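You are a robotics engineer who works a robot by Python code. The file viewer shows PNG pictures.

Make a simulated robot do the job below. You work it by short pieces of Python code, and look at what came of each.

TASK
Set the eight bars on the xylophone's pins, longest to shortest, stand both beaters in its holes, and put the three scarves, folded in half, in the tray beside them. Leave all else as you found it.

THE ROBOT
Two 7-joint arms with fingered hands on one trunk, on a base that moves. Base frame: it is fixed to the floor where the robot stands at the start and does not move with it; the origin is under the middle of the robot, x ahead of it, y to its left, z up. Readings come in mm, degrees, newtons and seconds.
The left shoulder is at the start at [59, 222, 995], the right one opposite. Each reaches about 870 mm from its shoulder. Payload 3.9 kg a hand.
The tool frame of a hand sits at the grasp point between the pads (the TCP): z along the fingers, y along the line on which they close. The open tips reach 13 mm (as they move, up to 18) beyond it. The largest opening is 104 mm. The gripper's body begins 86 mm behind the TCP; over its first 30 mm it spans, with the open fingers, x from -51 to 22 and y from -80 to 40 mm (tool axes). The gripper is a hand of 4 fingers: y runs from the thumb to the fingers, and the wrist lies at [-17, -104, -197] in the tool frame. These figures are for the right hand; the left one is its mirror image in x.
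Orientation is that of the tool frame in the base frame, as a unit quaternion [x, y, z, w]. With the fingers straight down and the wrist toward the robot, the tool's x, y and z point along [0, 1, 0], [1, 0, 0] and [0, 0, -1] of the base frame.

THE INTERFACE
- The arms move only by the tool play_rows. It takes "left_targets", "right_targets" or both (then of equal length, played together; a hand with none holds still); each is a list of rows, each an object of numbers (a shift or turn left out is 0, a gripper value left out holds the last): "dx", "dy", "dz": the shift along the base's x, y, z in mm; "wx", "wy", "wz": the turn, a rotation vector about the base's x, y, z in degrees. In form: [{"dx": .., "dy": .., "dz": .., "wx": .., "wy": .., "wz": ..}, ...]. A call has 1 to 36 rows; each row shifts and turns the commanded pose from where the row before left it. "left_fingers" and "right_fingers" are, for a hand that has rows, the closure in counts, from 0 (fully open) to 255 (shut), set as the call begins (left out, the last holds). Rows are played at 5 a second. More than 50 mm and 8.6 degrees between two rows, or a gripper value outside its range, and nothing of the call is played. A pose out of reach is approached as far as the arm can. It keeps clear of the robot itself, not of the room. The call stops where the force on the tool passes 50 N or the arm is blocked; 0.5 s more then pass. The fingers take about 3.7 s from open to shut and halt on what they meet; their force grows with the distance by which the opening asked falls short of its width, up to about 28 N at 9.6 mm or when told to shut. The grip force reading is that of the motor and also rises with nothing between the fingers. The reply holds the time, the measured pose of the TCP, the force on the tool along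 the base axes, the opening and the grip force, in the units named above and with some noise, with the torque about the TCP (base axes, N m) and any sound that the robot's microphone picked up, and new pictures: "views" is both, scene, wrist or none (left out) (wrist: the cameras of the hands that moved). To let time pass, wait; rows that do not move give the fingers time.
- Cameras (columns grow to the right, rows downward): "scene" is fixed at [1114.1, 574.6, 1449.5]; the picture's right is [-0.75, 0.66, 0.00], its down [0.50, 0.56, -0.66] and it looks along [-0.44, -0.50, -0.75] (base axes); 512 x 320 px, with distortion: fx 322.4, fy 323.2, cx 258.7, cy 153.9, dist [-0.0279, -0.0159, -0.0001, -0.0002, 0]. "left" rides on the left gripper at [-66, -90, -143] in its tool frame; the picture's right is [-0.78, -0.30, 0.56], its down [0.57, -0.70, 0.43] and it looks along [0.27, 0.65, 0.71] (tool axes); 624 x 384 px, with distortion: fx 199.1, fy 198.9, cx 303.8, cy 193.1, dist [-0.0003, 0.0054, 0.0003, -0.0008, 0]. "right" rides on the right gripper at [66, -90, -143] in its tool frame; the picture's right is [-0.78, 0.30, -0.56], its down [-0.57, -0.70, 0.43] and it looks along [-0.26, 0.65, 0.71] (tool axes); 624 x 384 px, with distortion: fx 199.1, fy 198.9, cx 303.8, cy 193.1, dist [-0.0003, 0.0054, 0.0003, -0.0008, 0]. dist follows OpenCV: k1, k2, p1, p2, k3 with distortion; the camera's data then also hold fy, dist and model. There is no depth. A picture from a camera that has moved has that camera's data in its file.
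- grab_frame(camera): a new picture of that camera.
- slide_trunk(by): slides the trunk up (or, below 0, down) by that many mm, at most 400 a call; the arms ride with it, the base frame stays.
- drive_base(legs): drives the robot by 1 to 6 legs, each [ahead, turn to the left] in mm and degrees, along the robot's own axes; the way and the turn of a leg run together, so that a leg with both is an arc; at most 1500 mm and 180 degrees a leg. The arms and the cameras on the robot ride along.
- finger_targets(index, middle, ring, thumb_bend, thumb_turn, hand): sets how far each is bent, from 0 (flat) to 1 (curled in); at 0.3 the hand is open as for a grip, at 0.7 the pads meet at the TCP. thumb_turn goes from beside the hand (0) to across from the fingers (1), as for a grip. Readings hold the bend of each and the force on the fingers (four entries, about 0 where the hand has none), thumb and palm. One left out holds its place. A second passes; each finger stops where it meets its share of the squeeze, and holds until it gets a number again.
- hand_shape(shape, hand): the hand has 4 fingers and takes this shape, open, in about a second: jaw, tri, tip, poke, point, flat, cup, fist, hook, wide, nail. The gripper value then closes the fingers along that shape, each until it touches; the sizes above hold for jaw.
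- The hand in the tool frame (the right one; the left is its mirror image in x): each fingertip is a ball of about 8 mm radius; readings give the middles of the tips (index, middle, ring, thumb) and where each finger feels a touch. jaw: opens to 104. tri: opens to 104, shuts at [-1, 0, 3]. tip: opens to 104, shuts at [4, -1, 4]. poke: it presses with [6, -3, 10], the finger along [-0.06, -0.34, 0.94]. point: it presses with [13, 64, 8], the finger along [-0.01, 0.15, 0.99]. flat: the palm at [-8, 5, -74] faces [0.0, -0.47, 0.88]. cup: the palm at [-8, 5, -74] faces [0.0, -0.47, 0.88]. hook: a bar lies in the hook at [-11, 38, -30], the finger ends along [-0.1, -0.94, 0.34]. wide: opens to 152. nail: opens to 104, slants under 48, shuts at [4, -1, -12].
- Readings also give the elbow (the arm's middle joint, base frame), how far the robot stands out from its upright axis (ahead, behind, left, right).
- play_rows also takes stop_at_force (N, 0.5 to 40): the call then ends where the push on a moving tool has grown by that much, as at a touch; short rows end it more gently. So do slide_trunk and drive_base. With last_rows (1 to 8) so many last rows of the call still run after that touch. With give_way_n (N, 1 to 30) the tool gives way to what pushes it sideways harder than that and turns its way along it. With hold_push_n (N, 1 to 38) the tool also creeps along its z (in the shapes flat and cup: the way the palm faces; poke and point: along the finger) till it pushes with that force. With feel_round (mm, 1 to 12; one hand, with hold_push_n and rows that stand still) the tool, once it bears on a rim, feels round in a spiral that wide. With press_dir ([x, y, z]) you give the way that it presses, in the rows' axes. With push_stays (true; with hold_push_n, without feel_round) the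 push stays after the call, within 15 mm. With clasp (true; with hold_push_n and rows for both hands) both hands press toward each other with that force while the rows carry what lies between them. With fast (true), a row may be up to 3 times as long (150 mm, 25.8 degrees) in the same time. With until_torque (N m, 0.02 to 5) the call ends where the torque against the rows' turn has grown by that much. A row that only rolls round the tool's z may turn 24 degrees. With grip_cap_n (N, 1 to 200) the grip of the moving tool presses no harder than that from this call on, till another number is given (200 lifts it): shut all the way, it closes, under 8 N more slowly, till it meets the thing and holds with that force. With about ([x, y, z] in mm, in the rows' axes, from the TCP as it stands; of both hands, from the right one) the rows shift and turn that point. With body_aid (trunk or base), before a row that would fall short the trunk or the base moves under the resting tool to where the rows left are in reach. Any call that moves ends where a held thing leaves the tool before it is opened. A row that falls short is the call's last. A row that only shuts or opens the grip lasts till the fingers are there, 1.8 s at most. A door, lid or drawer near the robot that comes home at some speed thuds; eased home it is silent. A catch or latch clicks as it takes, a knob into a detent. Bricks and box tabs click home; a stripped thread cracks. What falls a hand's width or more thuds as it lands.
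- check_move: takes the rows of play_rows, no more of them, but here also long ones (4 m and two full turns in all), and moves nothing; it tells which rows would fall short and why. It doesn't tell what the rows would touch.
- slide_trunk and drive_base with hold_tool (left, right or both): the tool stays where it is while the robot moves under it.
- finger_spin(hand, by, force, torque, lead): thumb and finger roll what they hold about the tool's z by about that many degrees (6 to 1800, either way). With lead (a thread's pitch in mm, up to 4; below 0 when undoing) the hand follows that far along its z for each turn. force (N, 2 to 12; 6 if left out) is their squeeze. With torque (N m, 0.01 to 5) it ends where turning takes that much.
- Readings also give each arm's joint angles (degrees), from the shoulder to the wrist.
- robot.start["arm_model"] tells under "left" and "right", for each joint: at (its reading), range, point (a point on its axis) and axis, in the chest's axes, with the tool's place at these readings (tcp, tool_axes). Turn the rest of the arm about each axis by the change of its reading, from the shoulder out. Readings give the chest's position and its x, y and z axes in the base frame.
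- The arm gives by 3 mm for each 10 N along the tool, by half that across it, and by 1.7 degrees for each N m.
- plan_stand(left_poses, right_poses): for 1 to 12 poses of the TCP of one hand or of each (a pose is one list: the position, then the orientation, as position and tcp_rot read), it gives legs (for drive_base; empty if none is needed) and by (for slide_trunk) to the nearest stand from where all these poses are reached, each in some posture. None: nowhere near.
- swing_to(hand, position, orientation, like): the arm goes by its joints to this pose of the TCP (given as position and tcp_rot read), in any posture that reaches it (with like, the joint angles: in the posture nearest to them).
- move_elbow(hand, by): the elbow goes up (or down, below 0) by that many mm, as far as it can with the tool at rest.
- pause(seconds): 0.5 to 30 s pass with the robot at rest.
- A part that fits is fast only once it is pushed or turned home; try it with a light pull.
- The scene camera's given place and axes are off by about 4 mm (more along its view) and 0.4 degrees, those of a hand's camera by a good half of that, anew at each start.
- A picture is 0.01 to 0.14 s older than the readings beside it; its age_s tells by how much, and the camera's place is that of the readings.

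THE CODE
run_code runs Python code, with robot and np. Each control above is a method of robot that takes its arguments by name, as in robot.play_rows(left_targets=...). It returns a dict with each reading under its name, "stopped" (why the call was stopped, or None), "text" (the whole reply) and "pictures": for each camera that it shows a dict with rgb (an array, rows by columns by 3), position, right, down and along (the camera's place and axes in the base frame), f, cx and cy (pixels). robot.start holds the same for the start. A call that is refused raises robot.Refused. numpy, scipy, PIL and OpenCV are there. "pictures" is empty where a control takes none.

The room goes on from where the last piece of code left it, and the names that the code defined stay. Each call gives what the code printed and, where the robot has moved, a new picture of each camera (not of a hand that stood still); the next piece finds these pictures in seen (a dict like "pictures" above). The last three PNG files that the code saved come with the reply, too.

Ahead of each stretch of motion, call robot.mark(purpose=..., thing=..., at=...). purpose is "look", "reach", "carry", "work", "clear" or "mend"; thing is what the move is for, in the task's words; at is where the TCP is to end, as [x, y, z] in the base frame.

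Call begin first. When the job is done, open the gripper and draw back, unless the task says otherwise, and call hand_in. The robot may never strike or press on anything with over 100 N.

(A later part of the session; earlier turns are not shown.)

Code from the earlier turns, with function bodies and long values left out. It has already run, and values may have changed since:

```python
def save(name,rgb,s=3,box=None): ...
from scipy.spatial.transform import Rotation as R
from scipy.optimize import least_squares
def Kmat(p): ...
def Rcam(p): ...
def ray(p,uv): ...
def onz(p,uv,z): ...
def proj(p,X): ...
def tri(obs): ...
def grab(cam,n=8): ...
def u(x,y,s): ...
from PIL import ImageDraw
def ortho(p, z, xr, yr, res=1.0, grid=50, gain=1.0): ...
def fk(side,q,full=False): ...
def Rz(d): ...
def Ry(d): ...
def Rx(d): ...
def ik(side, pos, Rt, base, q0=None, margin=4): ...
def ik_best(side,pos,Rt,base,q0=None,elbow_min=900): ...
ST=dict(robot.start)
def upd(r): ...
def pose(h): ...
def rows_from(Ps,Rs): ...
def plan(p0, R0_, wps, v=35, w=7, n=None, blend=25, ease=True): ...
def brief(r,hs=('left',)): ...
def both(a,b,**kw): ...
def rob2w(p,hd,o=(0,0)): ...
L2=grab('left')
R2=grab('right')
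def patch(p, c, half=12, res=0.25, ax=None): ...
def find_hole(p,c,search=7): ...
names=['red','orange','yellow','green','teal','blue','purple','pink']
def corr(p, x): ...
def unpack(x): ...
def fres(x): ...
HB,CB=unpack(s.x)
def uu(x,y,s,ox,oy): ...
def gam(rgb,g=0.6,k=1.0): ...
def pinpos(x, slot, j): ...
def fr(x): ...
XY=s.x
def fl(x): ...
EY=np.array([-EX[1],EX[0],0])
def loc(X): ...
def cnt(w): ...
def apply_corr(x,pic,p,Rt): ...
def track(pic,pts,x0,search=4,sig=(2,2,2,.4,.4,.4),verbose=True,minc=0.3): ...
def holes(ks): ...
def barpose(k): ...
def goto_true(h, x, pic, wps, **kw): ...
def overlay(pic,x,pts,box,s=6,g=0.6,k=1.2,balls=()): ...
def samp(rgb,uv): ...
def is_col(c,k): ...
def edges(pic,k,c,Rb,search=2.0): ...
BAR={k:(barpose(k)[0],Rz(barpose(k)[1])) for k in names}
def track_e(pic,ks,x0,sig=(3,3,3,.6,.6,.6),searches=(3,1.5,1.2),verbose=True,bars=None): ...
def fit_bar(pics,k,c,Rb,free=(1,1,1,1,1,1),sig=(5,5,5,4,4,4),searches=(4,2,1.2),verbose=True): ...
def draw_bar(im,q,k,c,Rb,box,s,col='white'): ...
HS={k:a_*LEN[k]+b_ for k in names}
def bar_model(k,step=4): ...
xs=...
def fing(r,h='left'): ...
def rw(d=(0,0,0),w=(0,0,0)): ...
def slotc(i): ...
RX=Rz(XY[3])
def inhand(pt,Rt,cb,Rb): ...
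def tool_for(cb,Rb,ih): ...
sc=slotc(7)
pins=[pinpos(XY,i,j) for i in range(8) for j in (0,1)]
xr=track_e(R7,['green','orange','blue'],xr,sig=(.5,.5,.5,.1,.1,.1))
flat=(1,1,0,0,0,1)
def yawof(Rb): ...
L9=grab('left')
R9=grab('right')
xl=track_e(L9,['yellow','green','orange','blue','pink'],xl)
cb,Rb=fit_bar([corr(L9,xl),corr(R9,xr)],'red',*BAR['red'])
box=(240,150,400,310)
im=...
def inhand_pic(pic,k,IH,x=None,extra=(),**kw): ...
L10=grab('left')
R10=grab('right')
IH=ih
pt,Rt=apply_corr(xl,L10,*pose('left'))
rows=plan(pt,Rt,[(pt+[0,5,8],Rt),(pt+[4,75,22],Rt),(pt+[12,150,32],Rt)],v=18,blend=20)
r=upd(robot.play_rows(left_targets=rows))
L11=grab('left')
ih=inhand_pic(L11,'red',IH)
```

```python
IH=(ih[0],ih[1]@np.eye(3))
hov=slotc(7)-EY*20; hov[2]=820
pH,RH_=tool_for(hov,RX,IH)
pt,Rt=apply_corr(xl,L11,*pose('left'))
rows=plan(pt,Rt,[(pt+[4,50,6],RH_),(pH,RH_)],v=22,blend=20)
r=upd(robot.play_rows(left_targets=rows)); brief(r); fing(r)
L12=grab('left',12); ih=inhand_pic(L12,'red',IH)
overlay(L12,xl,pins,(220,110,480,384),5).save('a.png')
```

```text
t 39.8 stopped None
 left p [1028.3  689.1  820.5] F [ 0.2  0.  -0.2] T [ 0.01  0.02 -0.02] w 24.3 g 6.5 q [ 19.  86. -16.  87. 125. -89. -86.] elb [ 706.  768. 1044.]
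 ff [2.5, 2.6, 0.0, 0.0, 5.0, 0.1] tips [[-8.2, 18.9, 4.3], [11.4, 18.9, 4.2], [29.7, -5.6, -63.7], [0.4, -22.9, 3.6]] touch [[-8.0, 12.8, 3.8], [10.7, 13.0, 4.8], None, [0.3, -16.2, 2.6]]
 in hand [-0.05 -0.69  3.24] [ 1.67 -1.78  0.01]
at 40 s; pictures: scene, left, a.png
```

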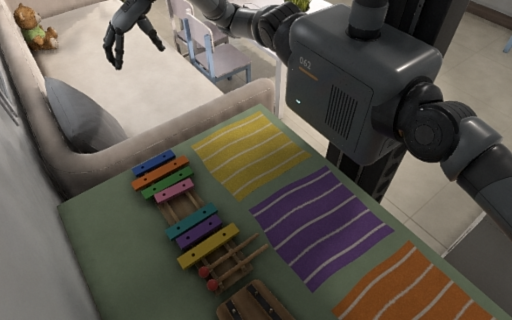

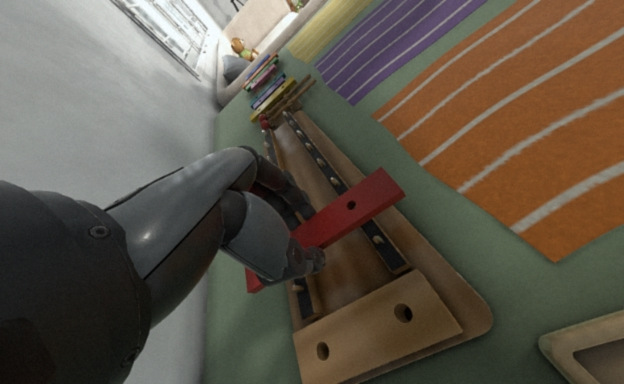

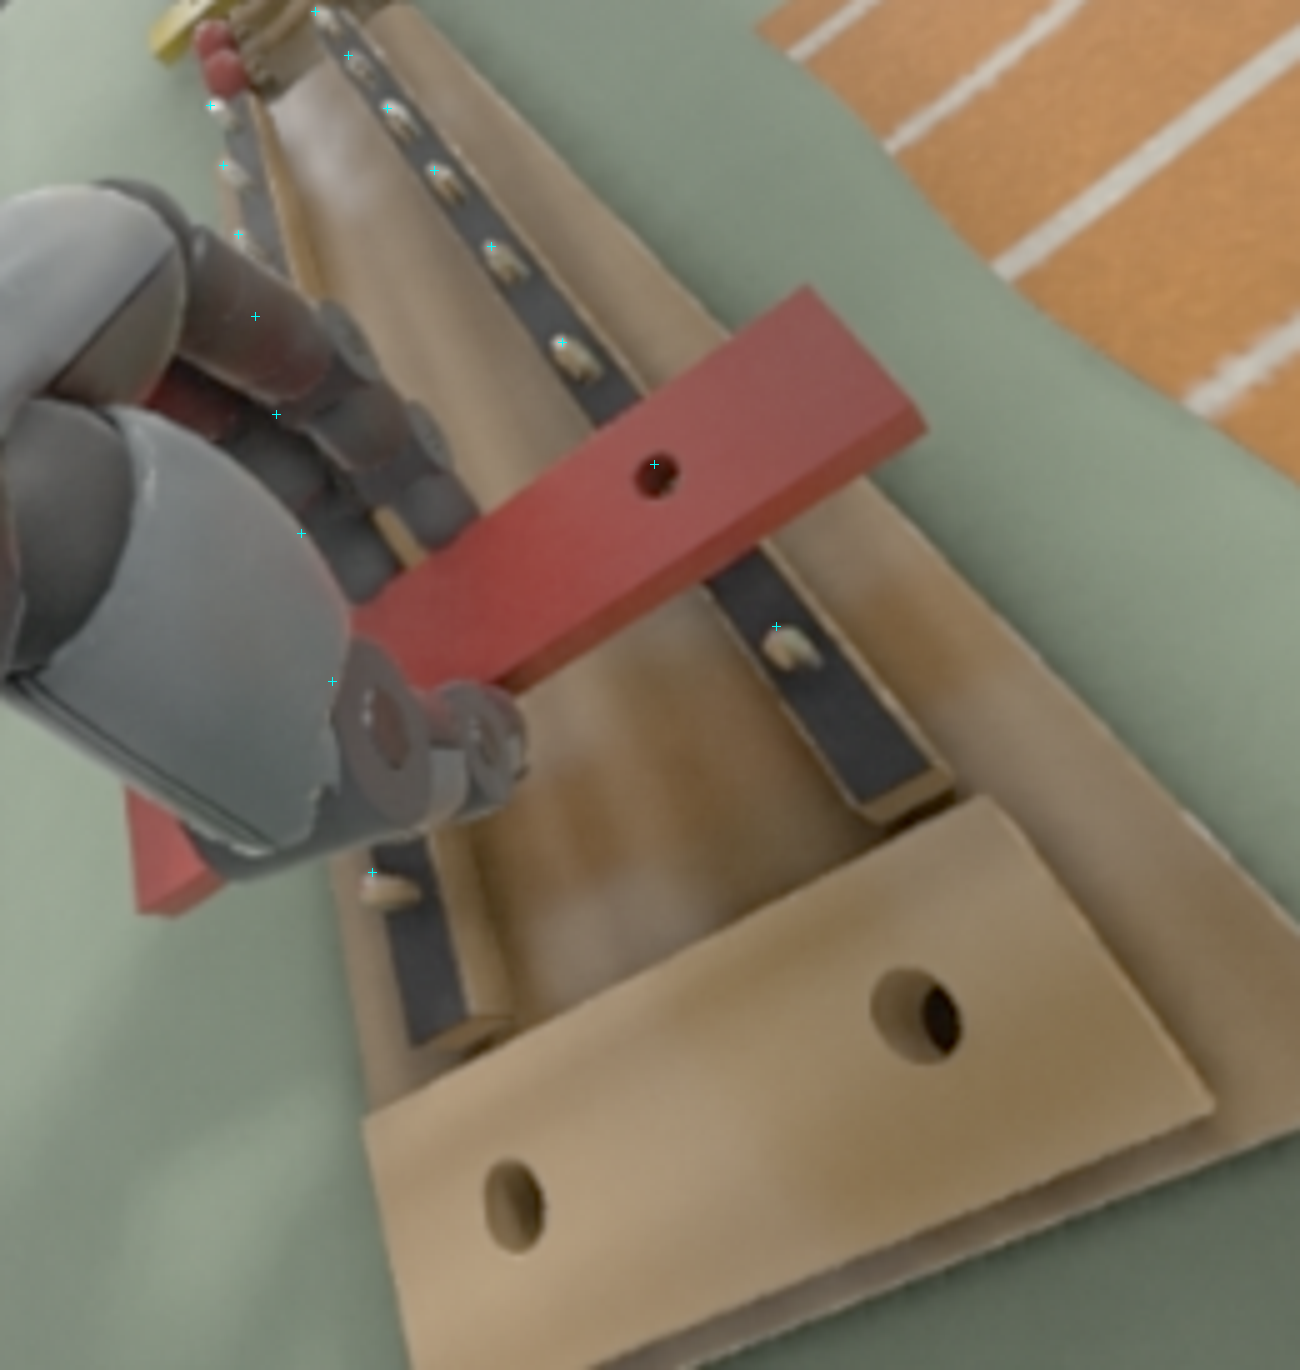

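```python
def meas(pic,X,T,N,search,chan,sign):
    # N points outward; sign=+1: chan rises outward
    uv=proj(pic,X); t=proj(pic,X+0.3*T)-uv; t/=np.linalg.norm(t,axis=1)[:,None]; n=np.c_[-t[:,1],t[:,0]]
    n*=np.sign(((proj(pic,X+0.3*N)-uv)*n).sum(1))[:,None]
    h,w=pic['rgb'].shape[:2]; ok=(uv[:,0]>4)&(uv[:,0]<w-5)&(uv[:,1]>4)&(uv[:,1]<h-5)&((X-pic['position'])@pic['along']>20)
    ds=np.arange(-search-1,search+1.01,0.25); rgb=np.asarray(pic['rgb'],float)
    pr=sum(samp(rgb,uv[:,None]+ds[None,:,None]*n[:,None]+o*t[:,None]) for o in(-.5,0,.5))/3
    v=pr@np.array(chan); g=sign*(v[:,2:]-v[:,:-2]); dd=ds[1:-1]
    gw=np.clip(g,0,None)*np.exp(-.5*(dd/(search*0.9))**2); gw[:,np.abs(dd)>search]=0
    gw[:,1:-1]*=(g[:,1:-1]>=g[:,2:])&(g[:,1:-1]>=g[:,:-2]); gw[:,0]=gw[:,-1]=0
    i=np.clip(gw.argmax(1),1,len(dd)-2); a=np.arange(len(i)); g0,g1,g2=g[a,i-1],g[a,i],g[a,i+1]
    m=uv+(dd[i]+0.25*np.clip(0.5*(g0-g2)/(g0-2*g1+g2-1e-9),-1,1))[:,None]*n
    ok&=gw.max(1)>1.0
    return ok,m,n,samp(rgb,m-1.8*n),samp(rgb,m+1.8*n)
def isfelt(c): return (c.max(1)<75)&((c[:,0]-c[:,2])<9)&(np.abs(c[:,1]-c[:,2])<8)
def iswood(c): return (c[:,0]>c[:,1]*1.08)&(c[:,1]>c[:,2]*1.08)&(c[:,0]<c[:,1]*1.7)
# xylophone parameters: x,y,ztip,yaw,pitch, felt z, felt half width, pin radius, felt end0, felt end1
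XP=np.r_[XY,776,6.4,2.1,21.5,21.5]
def felt_pts(x):
    X=[];T=[];N=[]
    for j in(0,1):
        a=pinpos(x,0,j);b=pinpos(x,7,j);a[2]=b[2]=x[5];t=(b-a)/np.linalg.norm(b-a);n=np.cross(t,[0,0,1.])
        for s in np.linspace(-0.06,1.06,90):
            for g in(-1,1): X.append(a+s*(b-a)+g*x[6]*n);T.append(t);N.append(g*n)
        for s in np.linspace(-4,4,7):
            X.append(a-x[8]*t+s*n);T.append(n);N.append(-t); X.append(b+x[9]*t+s*n);T.append(n);N.append(t)
    return np.array(X),np.array(T),np.array(N)
def pin_pts(x,cam,slots):
    X=[];T=[];N=[];z=np.array([0,0,1.])
    for i in slots:
        for j in(0,1):
            c=pinpos(x,i,j); v=c-cam; v/=np.linalg.norm(v); s=np.cross(v,z); s/=np.linalg.norm(s); up=np.cross(s,v)
            for g in(-1,1):
                for h in np.linspace(0.1,0.85,5): X.append(c-z*h*(x[2]-x[5])+g*x[7]*s);T.append(z);N.append(g*s)
            for a in np.radians([-80,-55,-28,0,28,55,80]):
                n=np.cos(a)*up+np.sin(a)*s; X.append(c+x[7]*n);T.append(np.cross(n,v));N.append(n)
    return np.array(X),np.array(T),np.array(N)
def xyl_meas(q,x,slots,sr):
    X,T,N=felt_pts(x); ok1,m1,n1,a,b=meas(q,X,T,N,sr,(1.3,0.2,-0.9),1); ok1&=isfelt(a)&iswood(b)
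    X,T,N=pin_pts(x,q['position'],slots); ok2,m2,n2,a,b=meas(q,X,T,N,sr,(.5,.4,.1),-1); ok2&=isfelt(b)&(a[:,0]<a[:,1]*1.6)&(a[:,0]>=a[:,2])&(a.mean(1)>b.mean(1)+8)
    return ok1,m1[ok1],n1[ok1],ok2,m2[ok2],n2[ok2],np.array(q['position']),slots
def xyl_res(q,x,M):
    ok1,m1,n1,ok2,m2,n2,cam,slots=M; e=[]
    if ok1.any(): e.append(((proj(q,felt_pts(x)[0][ok1])-m1)*n1).sum(1))
    if ok2.any(): e.append(((proj(q,pin_pts(x,cam,slots)[0][ok2])-m2)*n2).sum(1))
    return np.concatenate(e) if e else np.zeros(0)
def ptsfit(pic,pairs,x0,sig=(3,3,3,.5,.5,.5)):
    f=lambda x: np.r_[np.concatenate([(proj(corr(pic,x),X)-uv)/.4 for X,uv in pairs]),(x-x0)/np.array(sig)]
    s=least_squares(f,x0); print('pts',s.x,(s.fun[:-6]*.4).reshape(-1,2).round(1).tolist()); return s.x
U=lambda x,y: np.array(uu(x,y,5,220,110))
x12=ptsfit(L12,[(pinpos(XY,7,0),U(780,643)),(pinpos(XY,7,1),U(376,888)),(pinpos(XY,5,0),U(563,349)),(pinpos(XY,4,0),U(493,252)),(pinpos(XY,3,0),U(438,175)),(pinpos(XY,2,0),U(390,110)),(pinpos(XY,0,1),U(217,108))],xl)
x11=track_e(L11,['yellow','purple','green','orange','blue','pink'],xl)
PV={'L2':(L2,xs['L3']*0+CB['L2']),'R2':(R2,CB['R2']),'L11':(L11,x11),'L12':(L12,x12)}
kk=list(PV); z=np.r_[XP,np.concatenate([PV[k][1] for k in kk])]; z0=z.copy()
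sg=np.r_[3,3,2,.5,.3,2,1,.5,2,2,[1,1,1,.15,.15,.15]*3,3,3,3,.5,.5,.5]
for sr in (2,1.2,1.0):
    Ms=[xyl_meas(corr(PV[k][0],z[10+6*i:16+6*i]),z[:10],range(8),sr) for i,k in enumerate(kk)]
    f=lambda z: np.r_[np.concatenate([xyl_res(corr(PV[k][0],z[10+6*i:16+6*i]),z[:10],Ms[i])/.25 for i,k in enumerate(kk)]),(z-z0)/sg]
    s=least_squares(f,z,loss='cauchy',f_scale=1.5,x_scale=sg); z=s.x
print([(M[0].sum(),M[3].sum()) for M in Ms],'mad',np.median(np.abs(s.fun))*.25); print(z[:10]); print(z[10:].reshape(-1,6))
def draw_pts(im,q,X,box,s,col='cyan'):
    d=ImageDraw.Draw(im)
    for a,b in proj(q,X):
        a,b=(a-box[0]+.5)*s,(b-box[1]+.5)*s; d.ellipse([a-1,b-1,a+1,b+1],fill=col)
box=(280,150,430,335); q=corr(L12,z[-6:]); im=overlay(L12,z[-6:],[],box,8); draw_pts(im,q,felt_pts(z)[0],box,8,'yellow'); draw_pts(im,q,pin_pts(z,q['position'],range(8))[0],box,8); im.save('a.png')
```

```text
pts [-4.88 -4.45  2.34 -0.04 -0.08 -0.14] [[0.1, -0.1], [-0.4, -0.2], [0.5, 0.2], [0.3, 0.1], [-0.2, -0.0], [0.1, 0.2], [-0.5, 0.0]]
corr [-1.66 -0.03  3.48 -0.08  0.27 -0.45] n 298 mad 0.11
[(np.int64(201), np.int64(82)), (np.int64(214), np.int64(72)), (np.int64(55), np.int64(11)), (np.int64(167), np.int64(68))] mad 0.16778259373074422
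[1003.88  410.18  792.15   -4.25   42.95  777.26    6.82    2.16   23.24   21.5 ]
[[-2.31 -1.57  1.03 -0.1   0.13 -0.62]
 [ 1.19  0.18 -1.82  0.2   0.24  0.1 ]
 [-2.05 -0.58  2.4  -0.14  0.35 -0.46]
 [-0.15 -0.45  2.46 -0.49  1.08 -0.32]]
at 40 s; pictures: a.png
```

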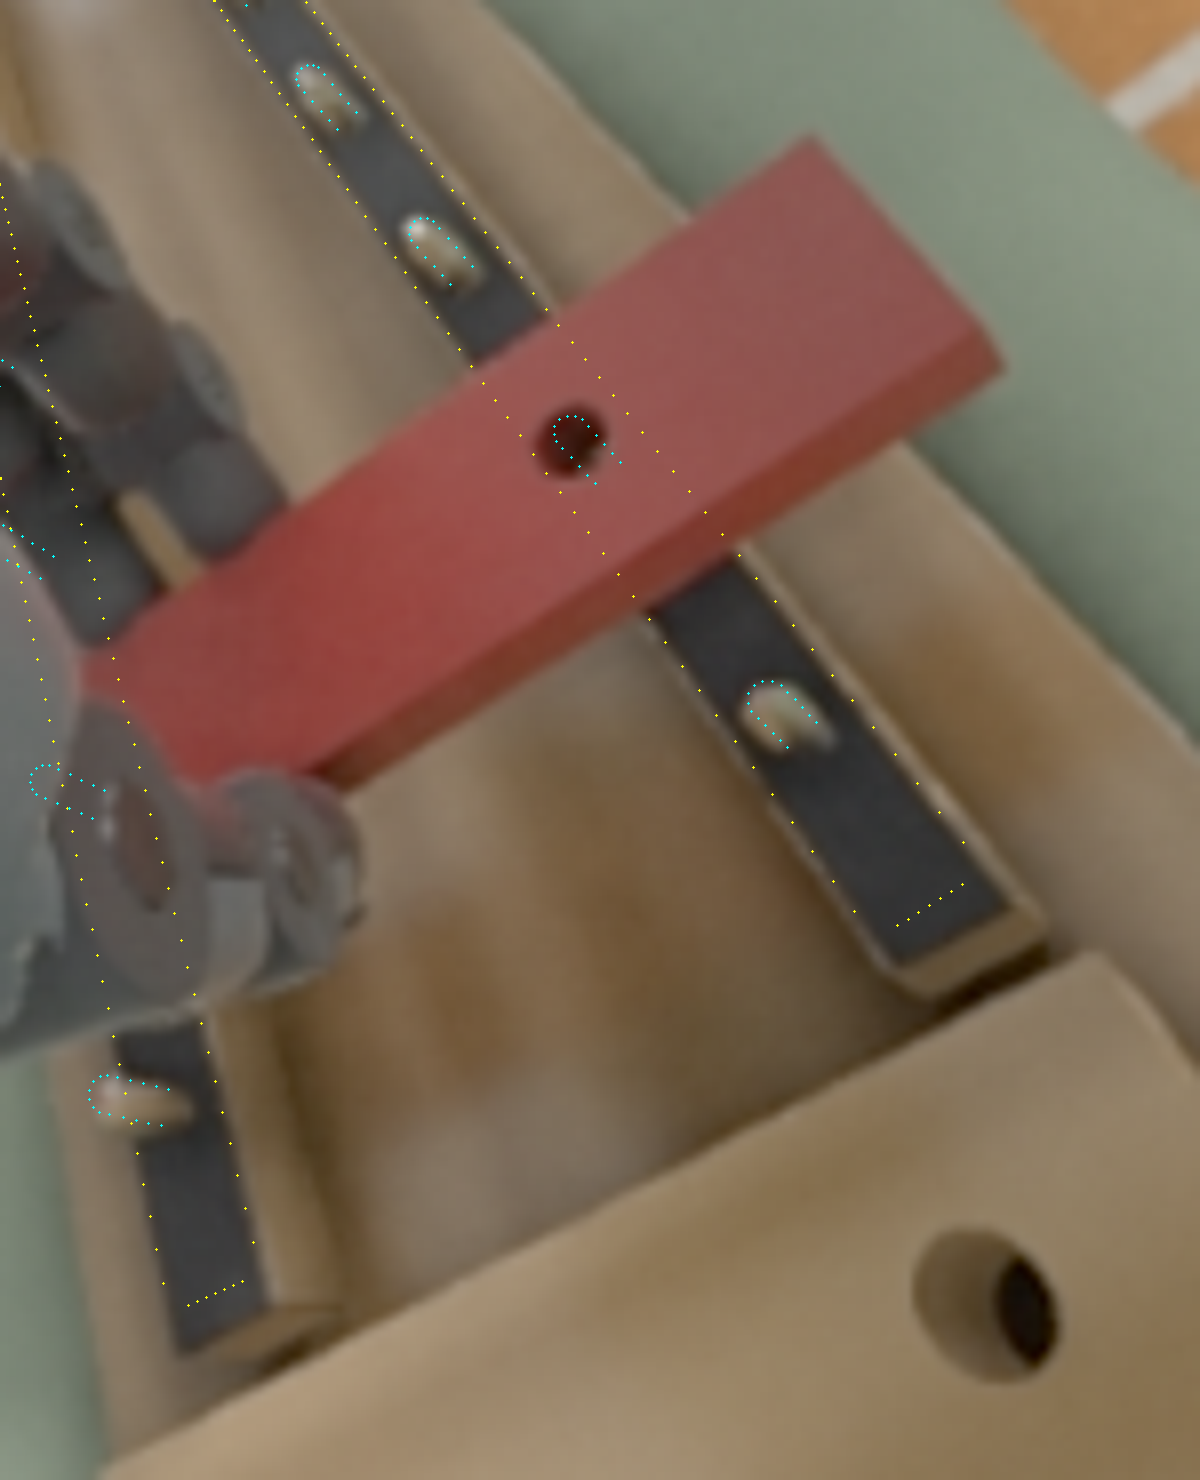

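```python
def felt_pts(x):
    X=[];T=[];N=[]; e=np.array([np.cos(np.radians(x[3])),np.sin(np.radians(x[3])),0])
    for j in(0,1):
        a=pinpos(x,0,j);b=pinpos(x,7,j);a[2]=b[2]=x[5];t=(b-a)/np.linalg.norm(b-a);n=np.cross(t,[0,0,1.])
        for s in np.linspace(-0.06,1.07,90):
            for g in(-1,1): X.append(a+s*(b-a)+g*x[6]*n);T.append(t);N.append(g*n)
        for s in np.linspace(-4.5,4.5,7):
            X.append(a-x[8]*t+s*n);T.append(n);N.append(-t); X.append(b+x[9]*t+s*n);T.append(n);N.append(t)
    return np.array(X),np.array(T),np.array(N)
z[7]=2.55; z[9]=25.5; z[6]=6.6; z[-6:]=ptsfit(L12,[(pinpos(z,7,0),U(781,645)),(pinpos(z,7,1),U(377,889)),(pinpos(z,5,0),U(563,349)),(pinpos(z,4,0),U(493,252)),(pinpos(z,3,0),U(438,175)),(pinpos(z,2,0),U(390,110)),(pinpos(z,0,1),U(217,108))],xl)
z0[:10]=z[:10]; sg[7]=.03; z0[-6:]=xl
for sr in (2.2,1.5,1.2):
    Ms=[xyl_meas(corr(PV[k][0],z[10+6*i:16+6*i]),z[:10],range(8),sr) for i,k in enumerate(kk)]
    f=lambda z: np.r_[np.concatenate([xyl_res(corr(PV[k][0],z[10+6*i:16+6*i]),z[:10],Ms[i])/.25 for i,k in enumerate(kk)]),(z-z0)/sg]
    s=least_squares(f,z,loss='cauchy',f_scale=2.5,x_scale=sg); z=s.x
print([(M[0].sum(),M[3].sum()) for M in Ms],'mad',np.median(np.abs(s.fun))*.25); print(z[:10]); print(z[10:].reshape(-1,6))
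box=(280,150,430,335); q=corr(L12,z[-6:]); im=overlay(L12,z[-6:],[],box,8); draw_pts(im,q,felt_pts(z)[0],box,8,'yellow'); draw_pts(im,q,pin_pts(z,q['position'],range(8))[0],box,8); im.save('a.png')
box=(230,40,350,170); im=overlay(L12,z[-6:],[],box,9); draw_pts(im,q,felt_pts(z)[0],box,9,'yellow'); draw_pts(im,q,pin_pts(z,q['position'],range(8))[0],box,9)
for k in ('yellow','blue','pink'): draw_bar(im,q,k,*BAR[k],box,9)
im.save('b.png')
```

```text
pts [-4.33 -1.79  4.49 -0.15 -0.07 -0.27] [[0.1, -0.2], [-0.4, -0.1], [0.5, 0.2], [0.2, 0.1], [-0.2, -0.1], [0.0, 0.2], [-0.4, -0.1]]
[(np.int64(200), np.int64(79)), (np.int64(209), np.int64(67)), (np.int64(53), np.int64(14)), (np.int64(182), np.int64(73))] mad 0.17987245984210004
[1004.39  410.54  791.64   -4.26   42.79  777.39    6.82    2.55   23.67   25.28]
[[-1.87 -2.06  1.92 -0.01  0.17 -0.57]
 [ 0.55  1.13 -1.33  0.1   0.1   0.07]
 [-1.75 -0.89  2.42 -0.08  0.27 -0.46]
 [-1.45 -1.99  1.74 -0.45  0.53 -0.32]]
at 40 s; pictures: a.png, b.png
```

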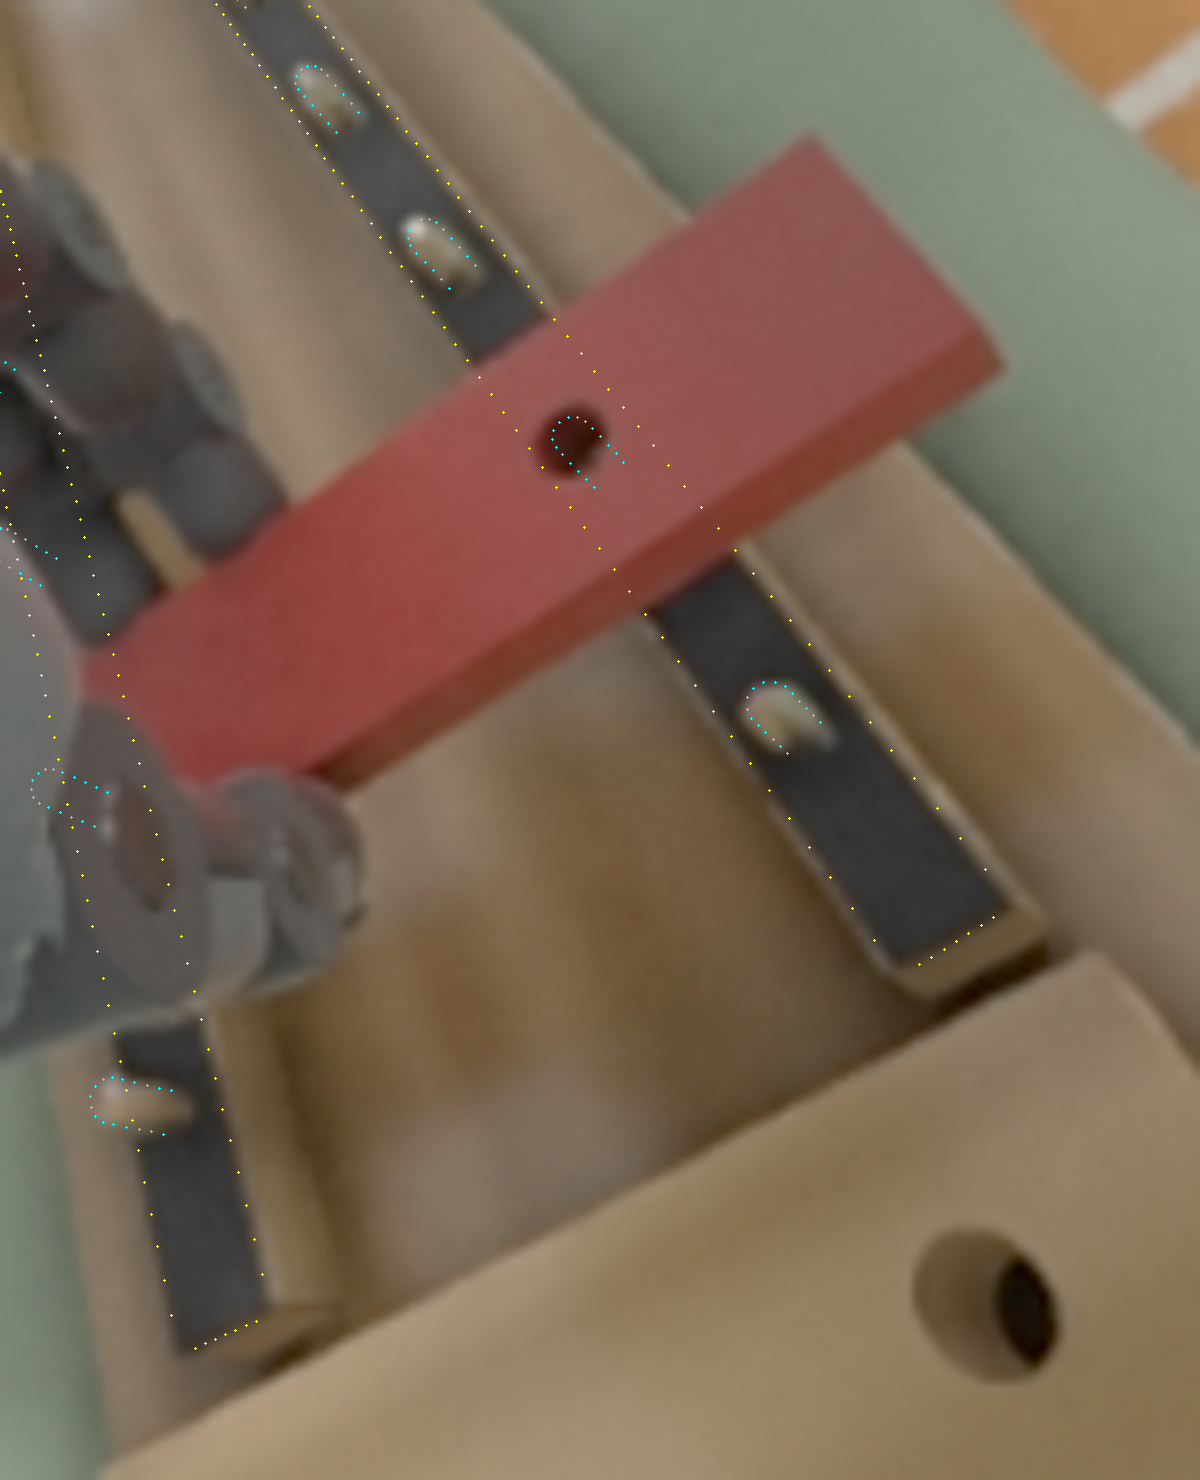

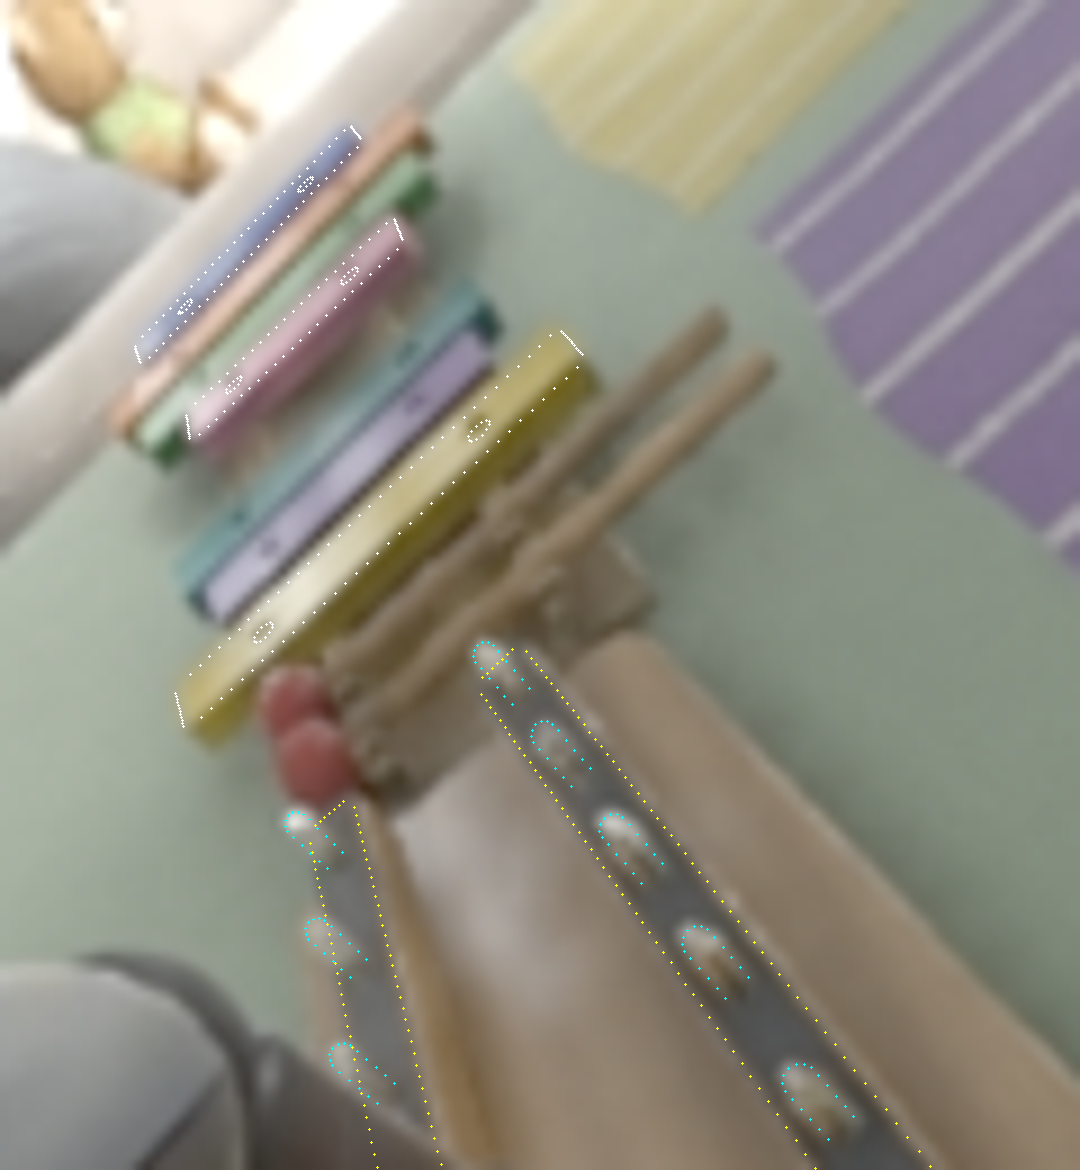

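```python
XP=z[:10].copy(); XY=XP[:5].copy(); RX=Rz(XY[3]); EX=RX[:,0].copy(); EY=RX[:,1].copy(); xl=z[-6:].copy(); X12=xl.copy()
TB=10.4
def track_x(pic,x0,slots=range(8),bars=(),sig=(2,2,2,.3,.3,.3),searches=(2.2,1.5,1.2),verbose=True):
    x=np.array(x0,float); x00=x.copy()
    for sr in searches:
        q=corr(pic,x); M=xyl_meas(q,XP,slots,sr); E=[(BAR[k],)+edges(q,k,*BAR[k],sr) for k in bars]; E=[e for e in E if len(e[1])]
        def f(x):
            q=corr(pic,x); e=[xyl_res(q,XP,M)]+[((proj(q,b[0]+P@b[1].T)-m)*n).sum(1) for b,P,m,n in E]
            return np.r_[np.concatenate(e)/.25,(x-x00)/np.array(sig)]
        s=least_squares(f,x,loss='cauchy',f_scale=2.0); x=s.x
    if verbose: print('corr',x,'n',M[0].sum(),M[3].sum(),[len(e[1]) for e in E],'mad %.2f'%(np.median(np.abs(s.fun))*.25))
    return x
def report(pic,x,ih,slot):
    pt,Rt=apply_corr(x,pic,*pose('left')); cb=pt+Rt@ih[0]; Rb=Rt@ih[1]; k=names[7-slot]
    e=[RX.T@(cb+Rb@[(2*j-1)*HS[k],0,-TB]-pinpos(XY,slot,j)) for j in(0,1)]
    print(' hole-pin (along, across, above tip centre): near',e[0],'far',e[1],' tilt',np.degrees(R.from_matrix(RX.T@Rb).as_rotvec()),'top z %.1f'%cb[2]); return cb,Rb
IH=inhand_pic(L12,'red',ih); report(L12,xl,IH,7)
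tg=slotc(7); tg[2]=808
pH,RH_=tool_for(tg,RX,IH)
rows=goto_true('left',xl,L12,[(pH+[0,0,5],RH_),(pH,RH_)],v=8,blend=4)
r=upd(robot.play_rows(left_targets=rows)); brief(r); fing(r)
L13=grab('left',12); xl=track_x(L13,xl,bars=('yellow','pink','blue','purple')); IH=inhand_pic(L13,'red',IH); cb,Rb=report(L13,xl,IH,7)
box=(235,150,430,335); q=corr(L13,xl); im=overlay(L13,xl,[],box,7); draw_pts(im,q,felt_pts(XP)[0],box,7,'yellow'); draw_pts(im,q,pin_pts(XP,q['position'],range(8))[0],box,7); draw_bar(im,q,'red',cb,Rb,box,7); im.save('a.png')
```

```text
in hand [-0.04 -0.7   3.22] [ 1.68 -1.79  0.01]
 hole-pin (along, across, above tip centre): near [ -0.41 -22.44  19.42] far [ -0.53 -23.57  15.04]  tilt [-0.08  2.69 -0.7 ] top z 819.3
t 41.3 stopped None
 left p [1029.4  712.5  809.1] F [ 0.3 -0.2  0.1] T [ 0.05  0.02 -0.02] w 26.6 g 6.0 q [ 16.  86. -15.  83. 125. -88. -91.] elb [ 701.  769. 1041.]
 ff [2.4, 2.9, 0.0, 0.1, 5.1, 0.0] tips [[-8.2, 18.9, 4.3], [10.8, 17.9, 4.2], [29.7, -5.6, -63.7], [0.4, -22.3, 1.9]] touch [[-8.7, 12.5, 3.3], [11.3, 11.7, 4.0], None, [-0.1, -15.9, 2.8]]
corr [-4.34 -2.14  1.7  -0.3  -0.26 -0.28] n 187 57 [56, 3] mad 0.13
 in hand [-0.2  -0.45  2.59] [ 2.09 -0.65 -0.9 ]
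 hole-pin (along, across, above tip centre): near [-1.12 -0.15  5.35] far [-1.2   0.95  8.56]  tilt [ 0.16 -1.97  0.67] top z 809.0
at 41 s; pictures: scene, left, a.png
```

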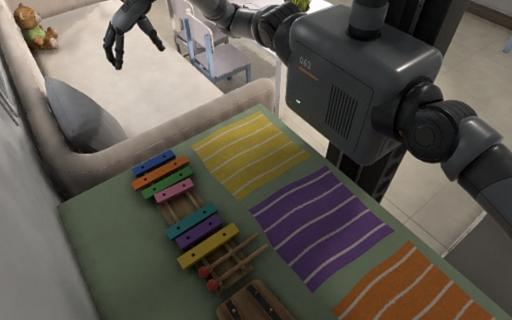

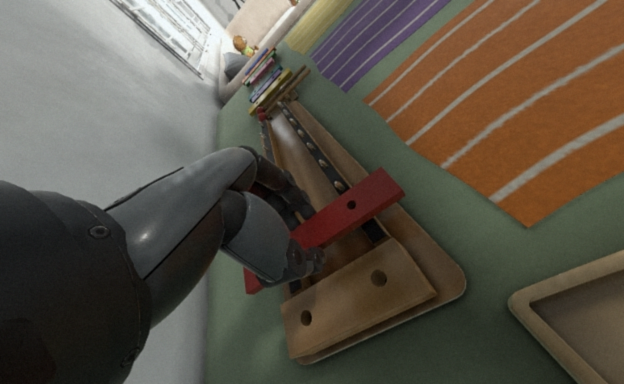

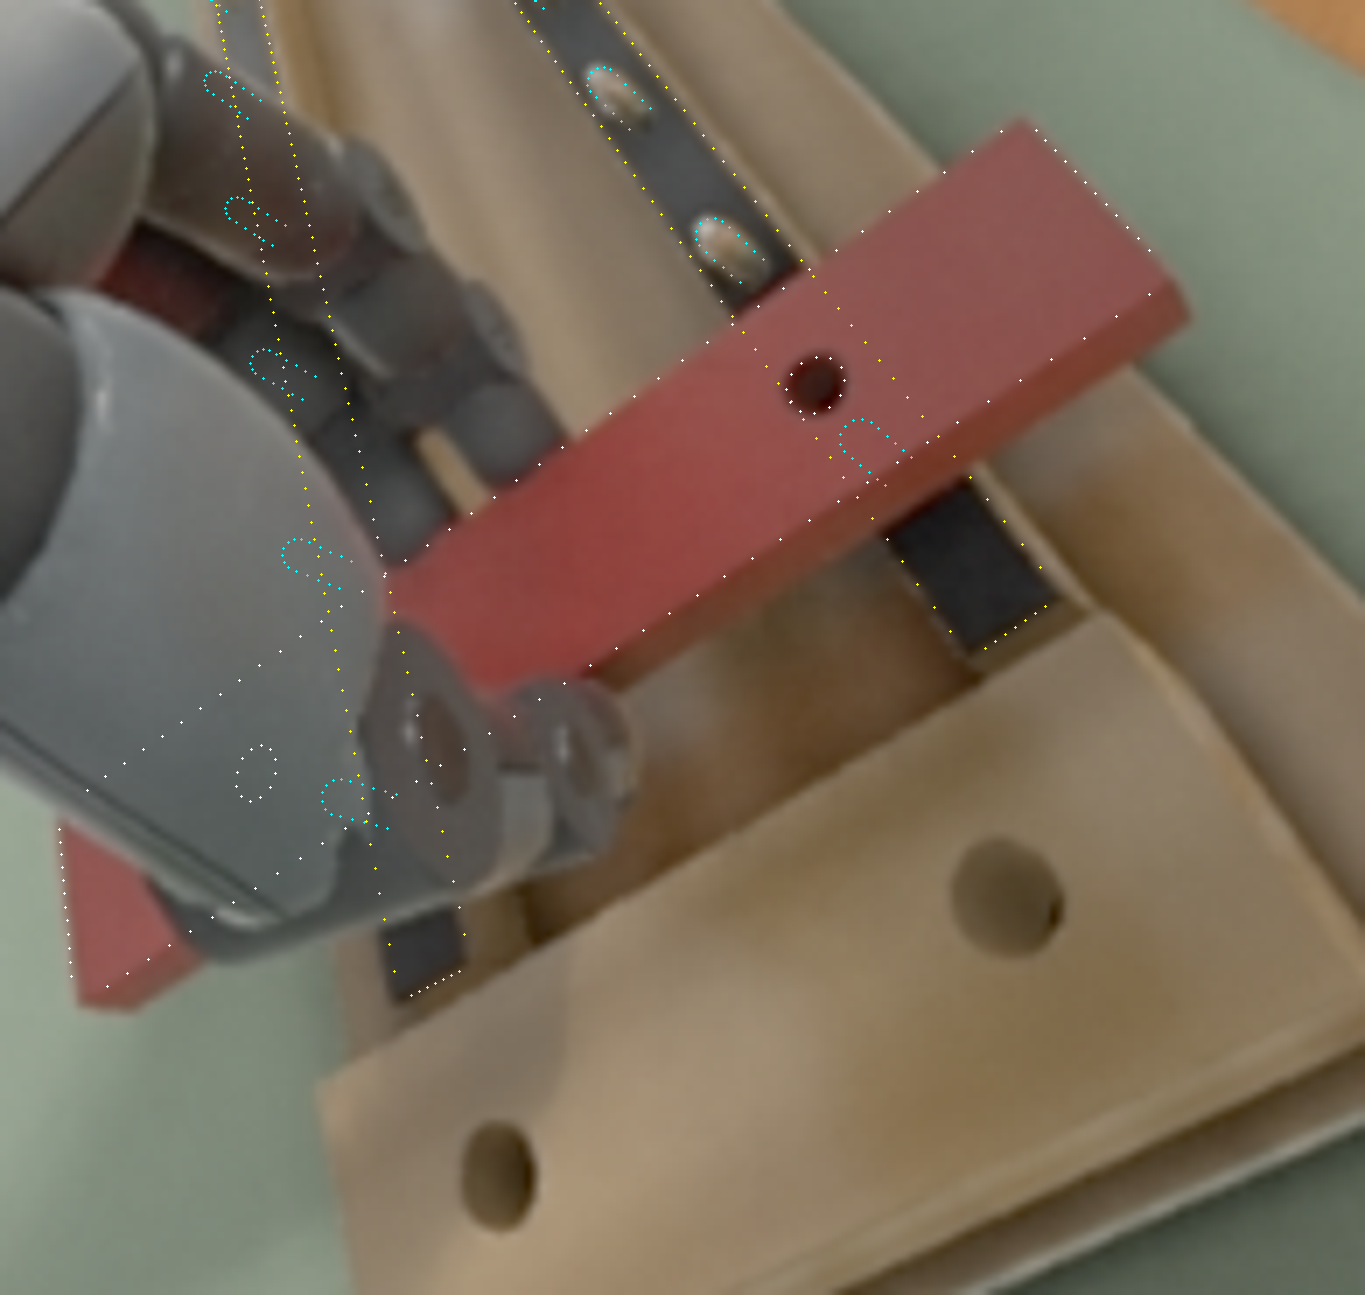

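```python
# block: z, hole radius, hole0 (along, across), hole1 (along, across) in the xylophone's axes from slot 7
BK=np.array([794,5.5,-35,54,35,54.])
def blockhole(b,j): c=slotc(7)+EX*b[2+2*j]+EY*b[3+2*j]; c[2]=b[0]; return c
def block_pts(b):
    a=np.radians(np.arange(0,360,10)); n=np.c_[np.cos(a),np.sin(a),0*a]; t=np.c_[-np.sin(a),np.cos(a),0*a]
    return np.r_[blockhole(b,0)+b[1]*n,blockhole(b,1)+b[1]*n],np.r_[t,t],np.r_[n,n]
def block_meas(q,b,sr):
    X,T,N=block_pts(b); ok,m,n,a,o=meas(q,X,T,N,sr,(.5,.4,.1),1); ok&=iswood(o)&(o.mean(1)>a.mean(1)+3); return ok,m[ok],n[ok]
def block_res(q,b,M): return ((proj(q,block_pts(b)[0][M[0]])-M[1])*M[2]).sum(1) if M[0].any() else np.zeros(0)
for j,(a,b) in enumerate([((916,1015),(1007,898)),((514,1205),(499,1176))]):
    X=onz(corr(L12,X12),U(*a),794); BK[2+2*j:4+2*j]=(RX.T@(X-slotc(7)))[:2]; print(RX.T@(X-slotc(7)),RX.T@(onz(corr(L13,X12),uu(*b,7,235,150),794)-slotc(7)))
z=np.r_[BK,X12,X12]; PP=[L12,L13]
for sr in (2.5,1.5,1.2):
    qs=[corr(p,z[6+6*i:12+6*i]) for i,p in enumerate(PP)]
    Ms=[xyl_meas(q,XP,range(8),sr) for q in qs]; Mb=[block_meas(q,z[:6],sr) for q in qs]
    def f(z):
        qs=[corr(p,z[6+6*i:12+6*i]) for i,p in enumerate(PP)]
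        e=[xyl_res(q,XP,M) for q,M in zip(qs,Ms)]+[block_res(q,z[:6],M) for q,M in zip(qs,Mb)]
        return np.r_[np.concatenate(e)/.25,(z[6:12]-X12)/np.array([2,2,2,.3,.3,.3]),(z[12:]-z[6:12])/np.array([.3,.3,.3,.05,.05,.05]),(z[0]-794)/3,(z[2]+z[4])/.15,(z[3]-z[5])/.15]
    s=least_squares(f,z,loss='soft_l1',f_scale=2); z=s.x
print(z.reshape(-1,6),np.median(np.abs(s.fun))*.25,[M[0].sum() for M in Mb])
BK=z[:6].copy(); xl=z[12:].copy(); cb,Rb=report(L13,xl,IH,7)
```

```text
[-34.82  55.13   2.36] [-34.43  55.18   2.36]
[33.76 55.06  2.36] [34.21 55.26  2.36]
[[792.78   5.65 -34.57  54.85  34.53  54.84]
 [ -2.27  -1.8    1.09  -0.54   0.27  -0.33]
 [ -2.62  -1.68   0.82  -0.57   0.25  -0.33]] 0.13542994508480402 [np.int64(72), np.int64(72)]
 hole-pin (along, across, above tip centre): near [-0.82 -0.4   4.78] far [-0.87  0.63  7.18]  tilt [-0.15 -1.48  0.63] top z 808.0
at 41 s; pictures: none, as the robot has not moved
```

```python
def lower(pic,x,ih,slot,z1,ztop=None,force=3,v=3):
    pt,Rt=apply_corr(x,pic,*pose('left')); cb=pt+Rt@ih[0]
    a=slotc(slot); a[2]=ztop if ztop else max(cb[2]-1.5,806); b=slotc(slot); b[2]=z1
    pa,Ra=tool_for(a,RX,ih); pb,_=tool_for(b,RX,ih)
    rows=plan(pt,Rt,[(pa,Ra)],v=4,w=2,ease=False)+plan(pa,Ra,[(pb,Ra)],v=v)
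    r=upd(robot.play_rows(left_targets=rows,stop_at_force=force)); brief(r); fing(r); return r
r=lower(L13,xl,IH,7,789)
def track_x(pic,x0,slots=range(8),bars=(),sig=(1,1,1,.12,.12,.12),searches=(2.2,1.5,1.2),verbose=True,block=True):
    x=np.array(x0,float); x00=x.copy()
    for sr in searches:
        q=corr(pic,x); M=xyl_meas(q,XP,slots,sr); E=[(BAR[k],)+edges(q,k,*BAR[k],sr) for k in bars]; E=[e for e in E if len(e[1])]; Mb=block_meas(q,BK,sr)
        def f(x):
            q=corr(pic,x); e=[xyl_res(q,XP,M)]+([block_res(q,BK,Mb)] if block else [])+[((proj(q,b[0]+P@b[1].T)-m)*n).sum(1) for b,P,m,n in E]
            return np.r_[np.concatenate(e)/.25,(x-x00)/np.array(sig)]
        s=least_squares(f,x,loss='soft_l1',f_scale=1.5); x=s.x
    if verbose: print('corr',x,'n',M[0].sum(),M[3].sum(),Mb[0].sum(),[len(e[1]) for e in E],'mad %.2f'%(np.median(np.abs(s.fun))*.25))
    return x
L14=grab('left',12); xl=track_x(L14,xl); IH=inhand_pic(L14,'red',IH); cb,Rb=report(L14,xl,IH,7)
overlay(L14,xl,[],(235,150,430,335),6).save('a.png')
```

```text
t 43.4 stopped None
 left p [1031.2  712.1  790.1] F [ 0.4 -0.1  0.2] T [ 0.05  0.04 -0.04] w 26.6 g 5.4 q [ 18.  83. -17.  82. 122. -89. -91.] elb [ 708.  766. 1028.]
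 ff [2.3, 2.9, 0.0, 0.1, 5.3, 0.0] tips [[-8.2, 18.9, 4.3], [10.8, 17.9, 4.2], [29.7, -5.6, -63.7], [0.4, -22.3, 1.9]] touch [[-9.3, 13.8, 3.1], [10.8, 12.1, 4.2], None, [0.2, -15.3, 1.5]]
corr [-3.   -1.54  0.47 -0.69  0.11 -0.37] n 176 54 72 [] mad 0.13
 in hand [ 0.02 -0.87  1.76] [ 2.56 -1.27 -0.45]
 hole-pin (along, across, above tip centre): near [  0.69   0.53 -11.79] far [  0.68  -0.05 -12.57]  tilt [ 0.63  0.48 -0.36] top z 789.9
at 43 s; pictures: scene, left, a.png
```

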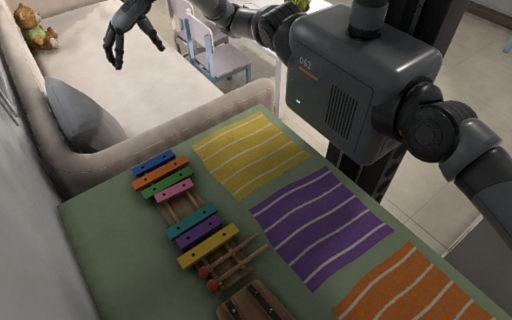

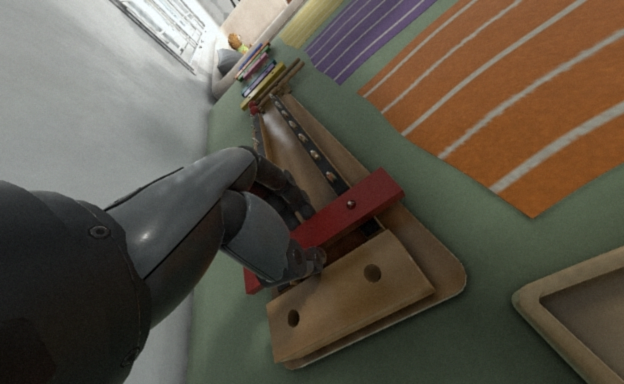

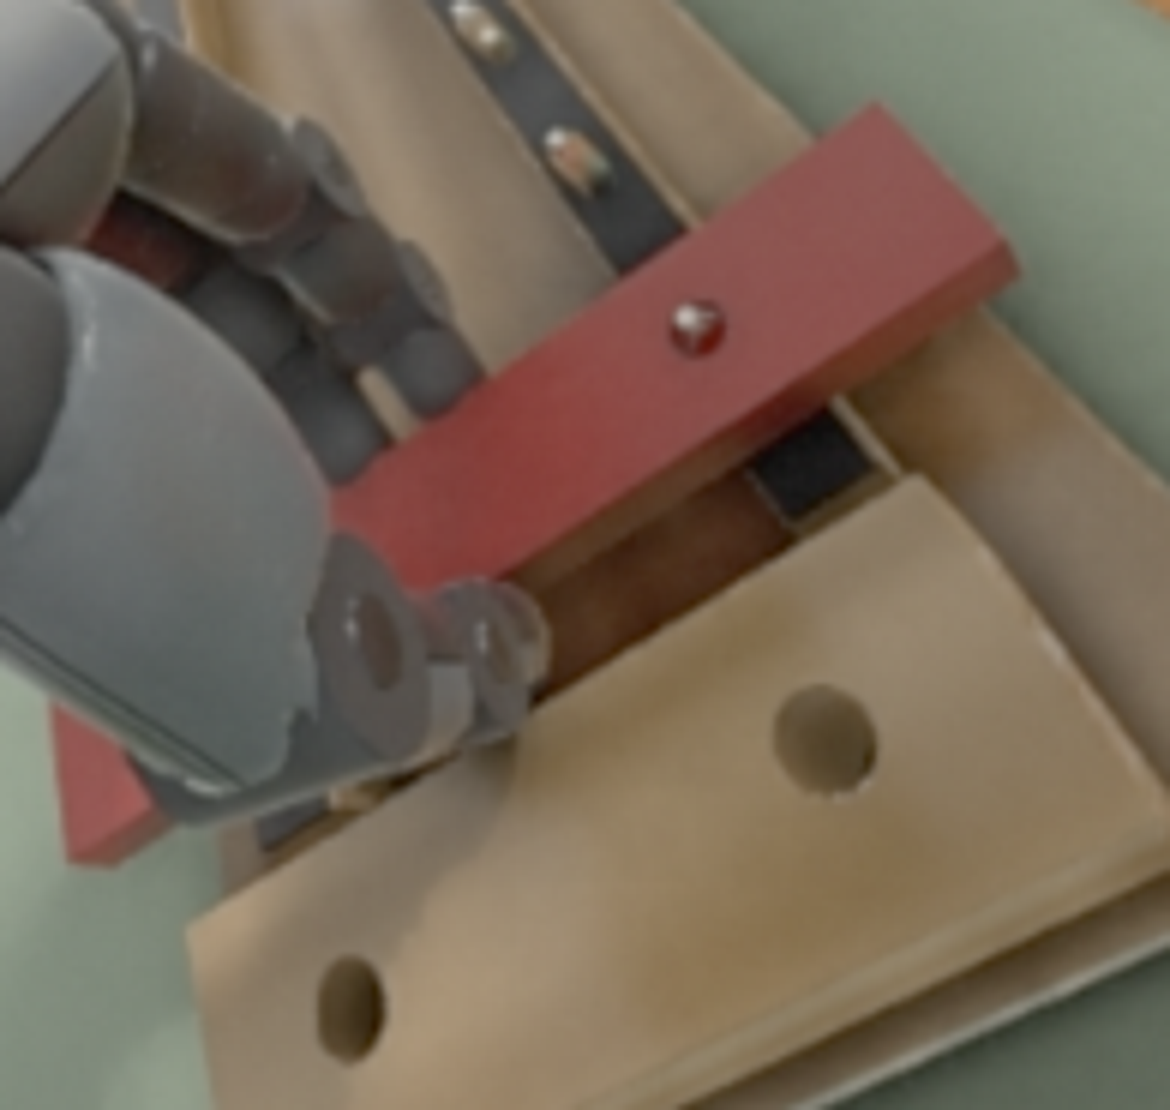

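```python
p0,R0_=pose('left')
robot.mark(purpose='clear',thing='longest bar (red)',at=[float(p0[0]-2),float(p0[1]-25),float(p0[2]+38)])
rows=[rw(-0.7*EY),rw(-0.8*EY),rw((0,0,2)),rw((0,0,7)),rw([0,0,12]-4*EY),rw([0,0,11]-10*EY),rw([0,0,6]-10*EY)]
r=upd(robot.play_rows(left_targets=rows,left_fingers=cnt(33))); brief(r); fing(r)
L15=grab('left',12); xl=track_x(L15,xl); q=corr(L15,xl); a=slotc(7); a[2]=788
BAR['red']=fit_bar([q],'red',a,RX,free=(1,1,1,0,1,1),sig=(2,2,3,2,2,2)); print(RX.T@(BAR['red'][0]-slotc(7)),BAR['red'][0][2])
overlay(L15,xl,[],(235,150,470,384),5).save('a.png')
```

```text
t 45.6 stopped None
 left p [1029.2  685.8  828.3] F [ 0.4 -0.2  0.1] T [ 0.03  0.03 -0.03] w 32.2 g 0.0 q [ 17.  87. -14.  88. 125. -89. -86.] elb [ 701.  770. 1047.]
 ff [0.0, 0.0, 0.0, 0.0, 0.0, 0.0] tips [[-9.8, 22.9, 3.7], [11.3, 22.9, 4.1], [30.2, -7.5, -53.7], [-0.3, -23.4, 3.0]] touch None
corr [-2.59 -1.37  0.83 -0.56  0.16 -0.34] n 189 60 72 [] mad 0.13
red shift [-0.59 -2.27 -1.48  0.   -1.25  0.43] n [119] mad 0.13 sd [0.09 0.1  0.26 0.   0.23 0.1 ]
[-0.42 -2.3  -5.12] 786.5197286262427
at 46 s; pictures: scene, left, a.png
```

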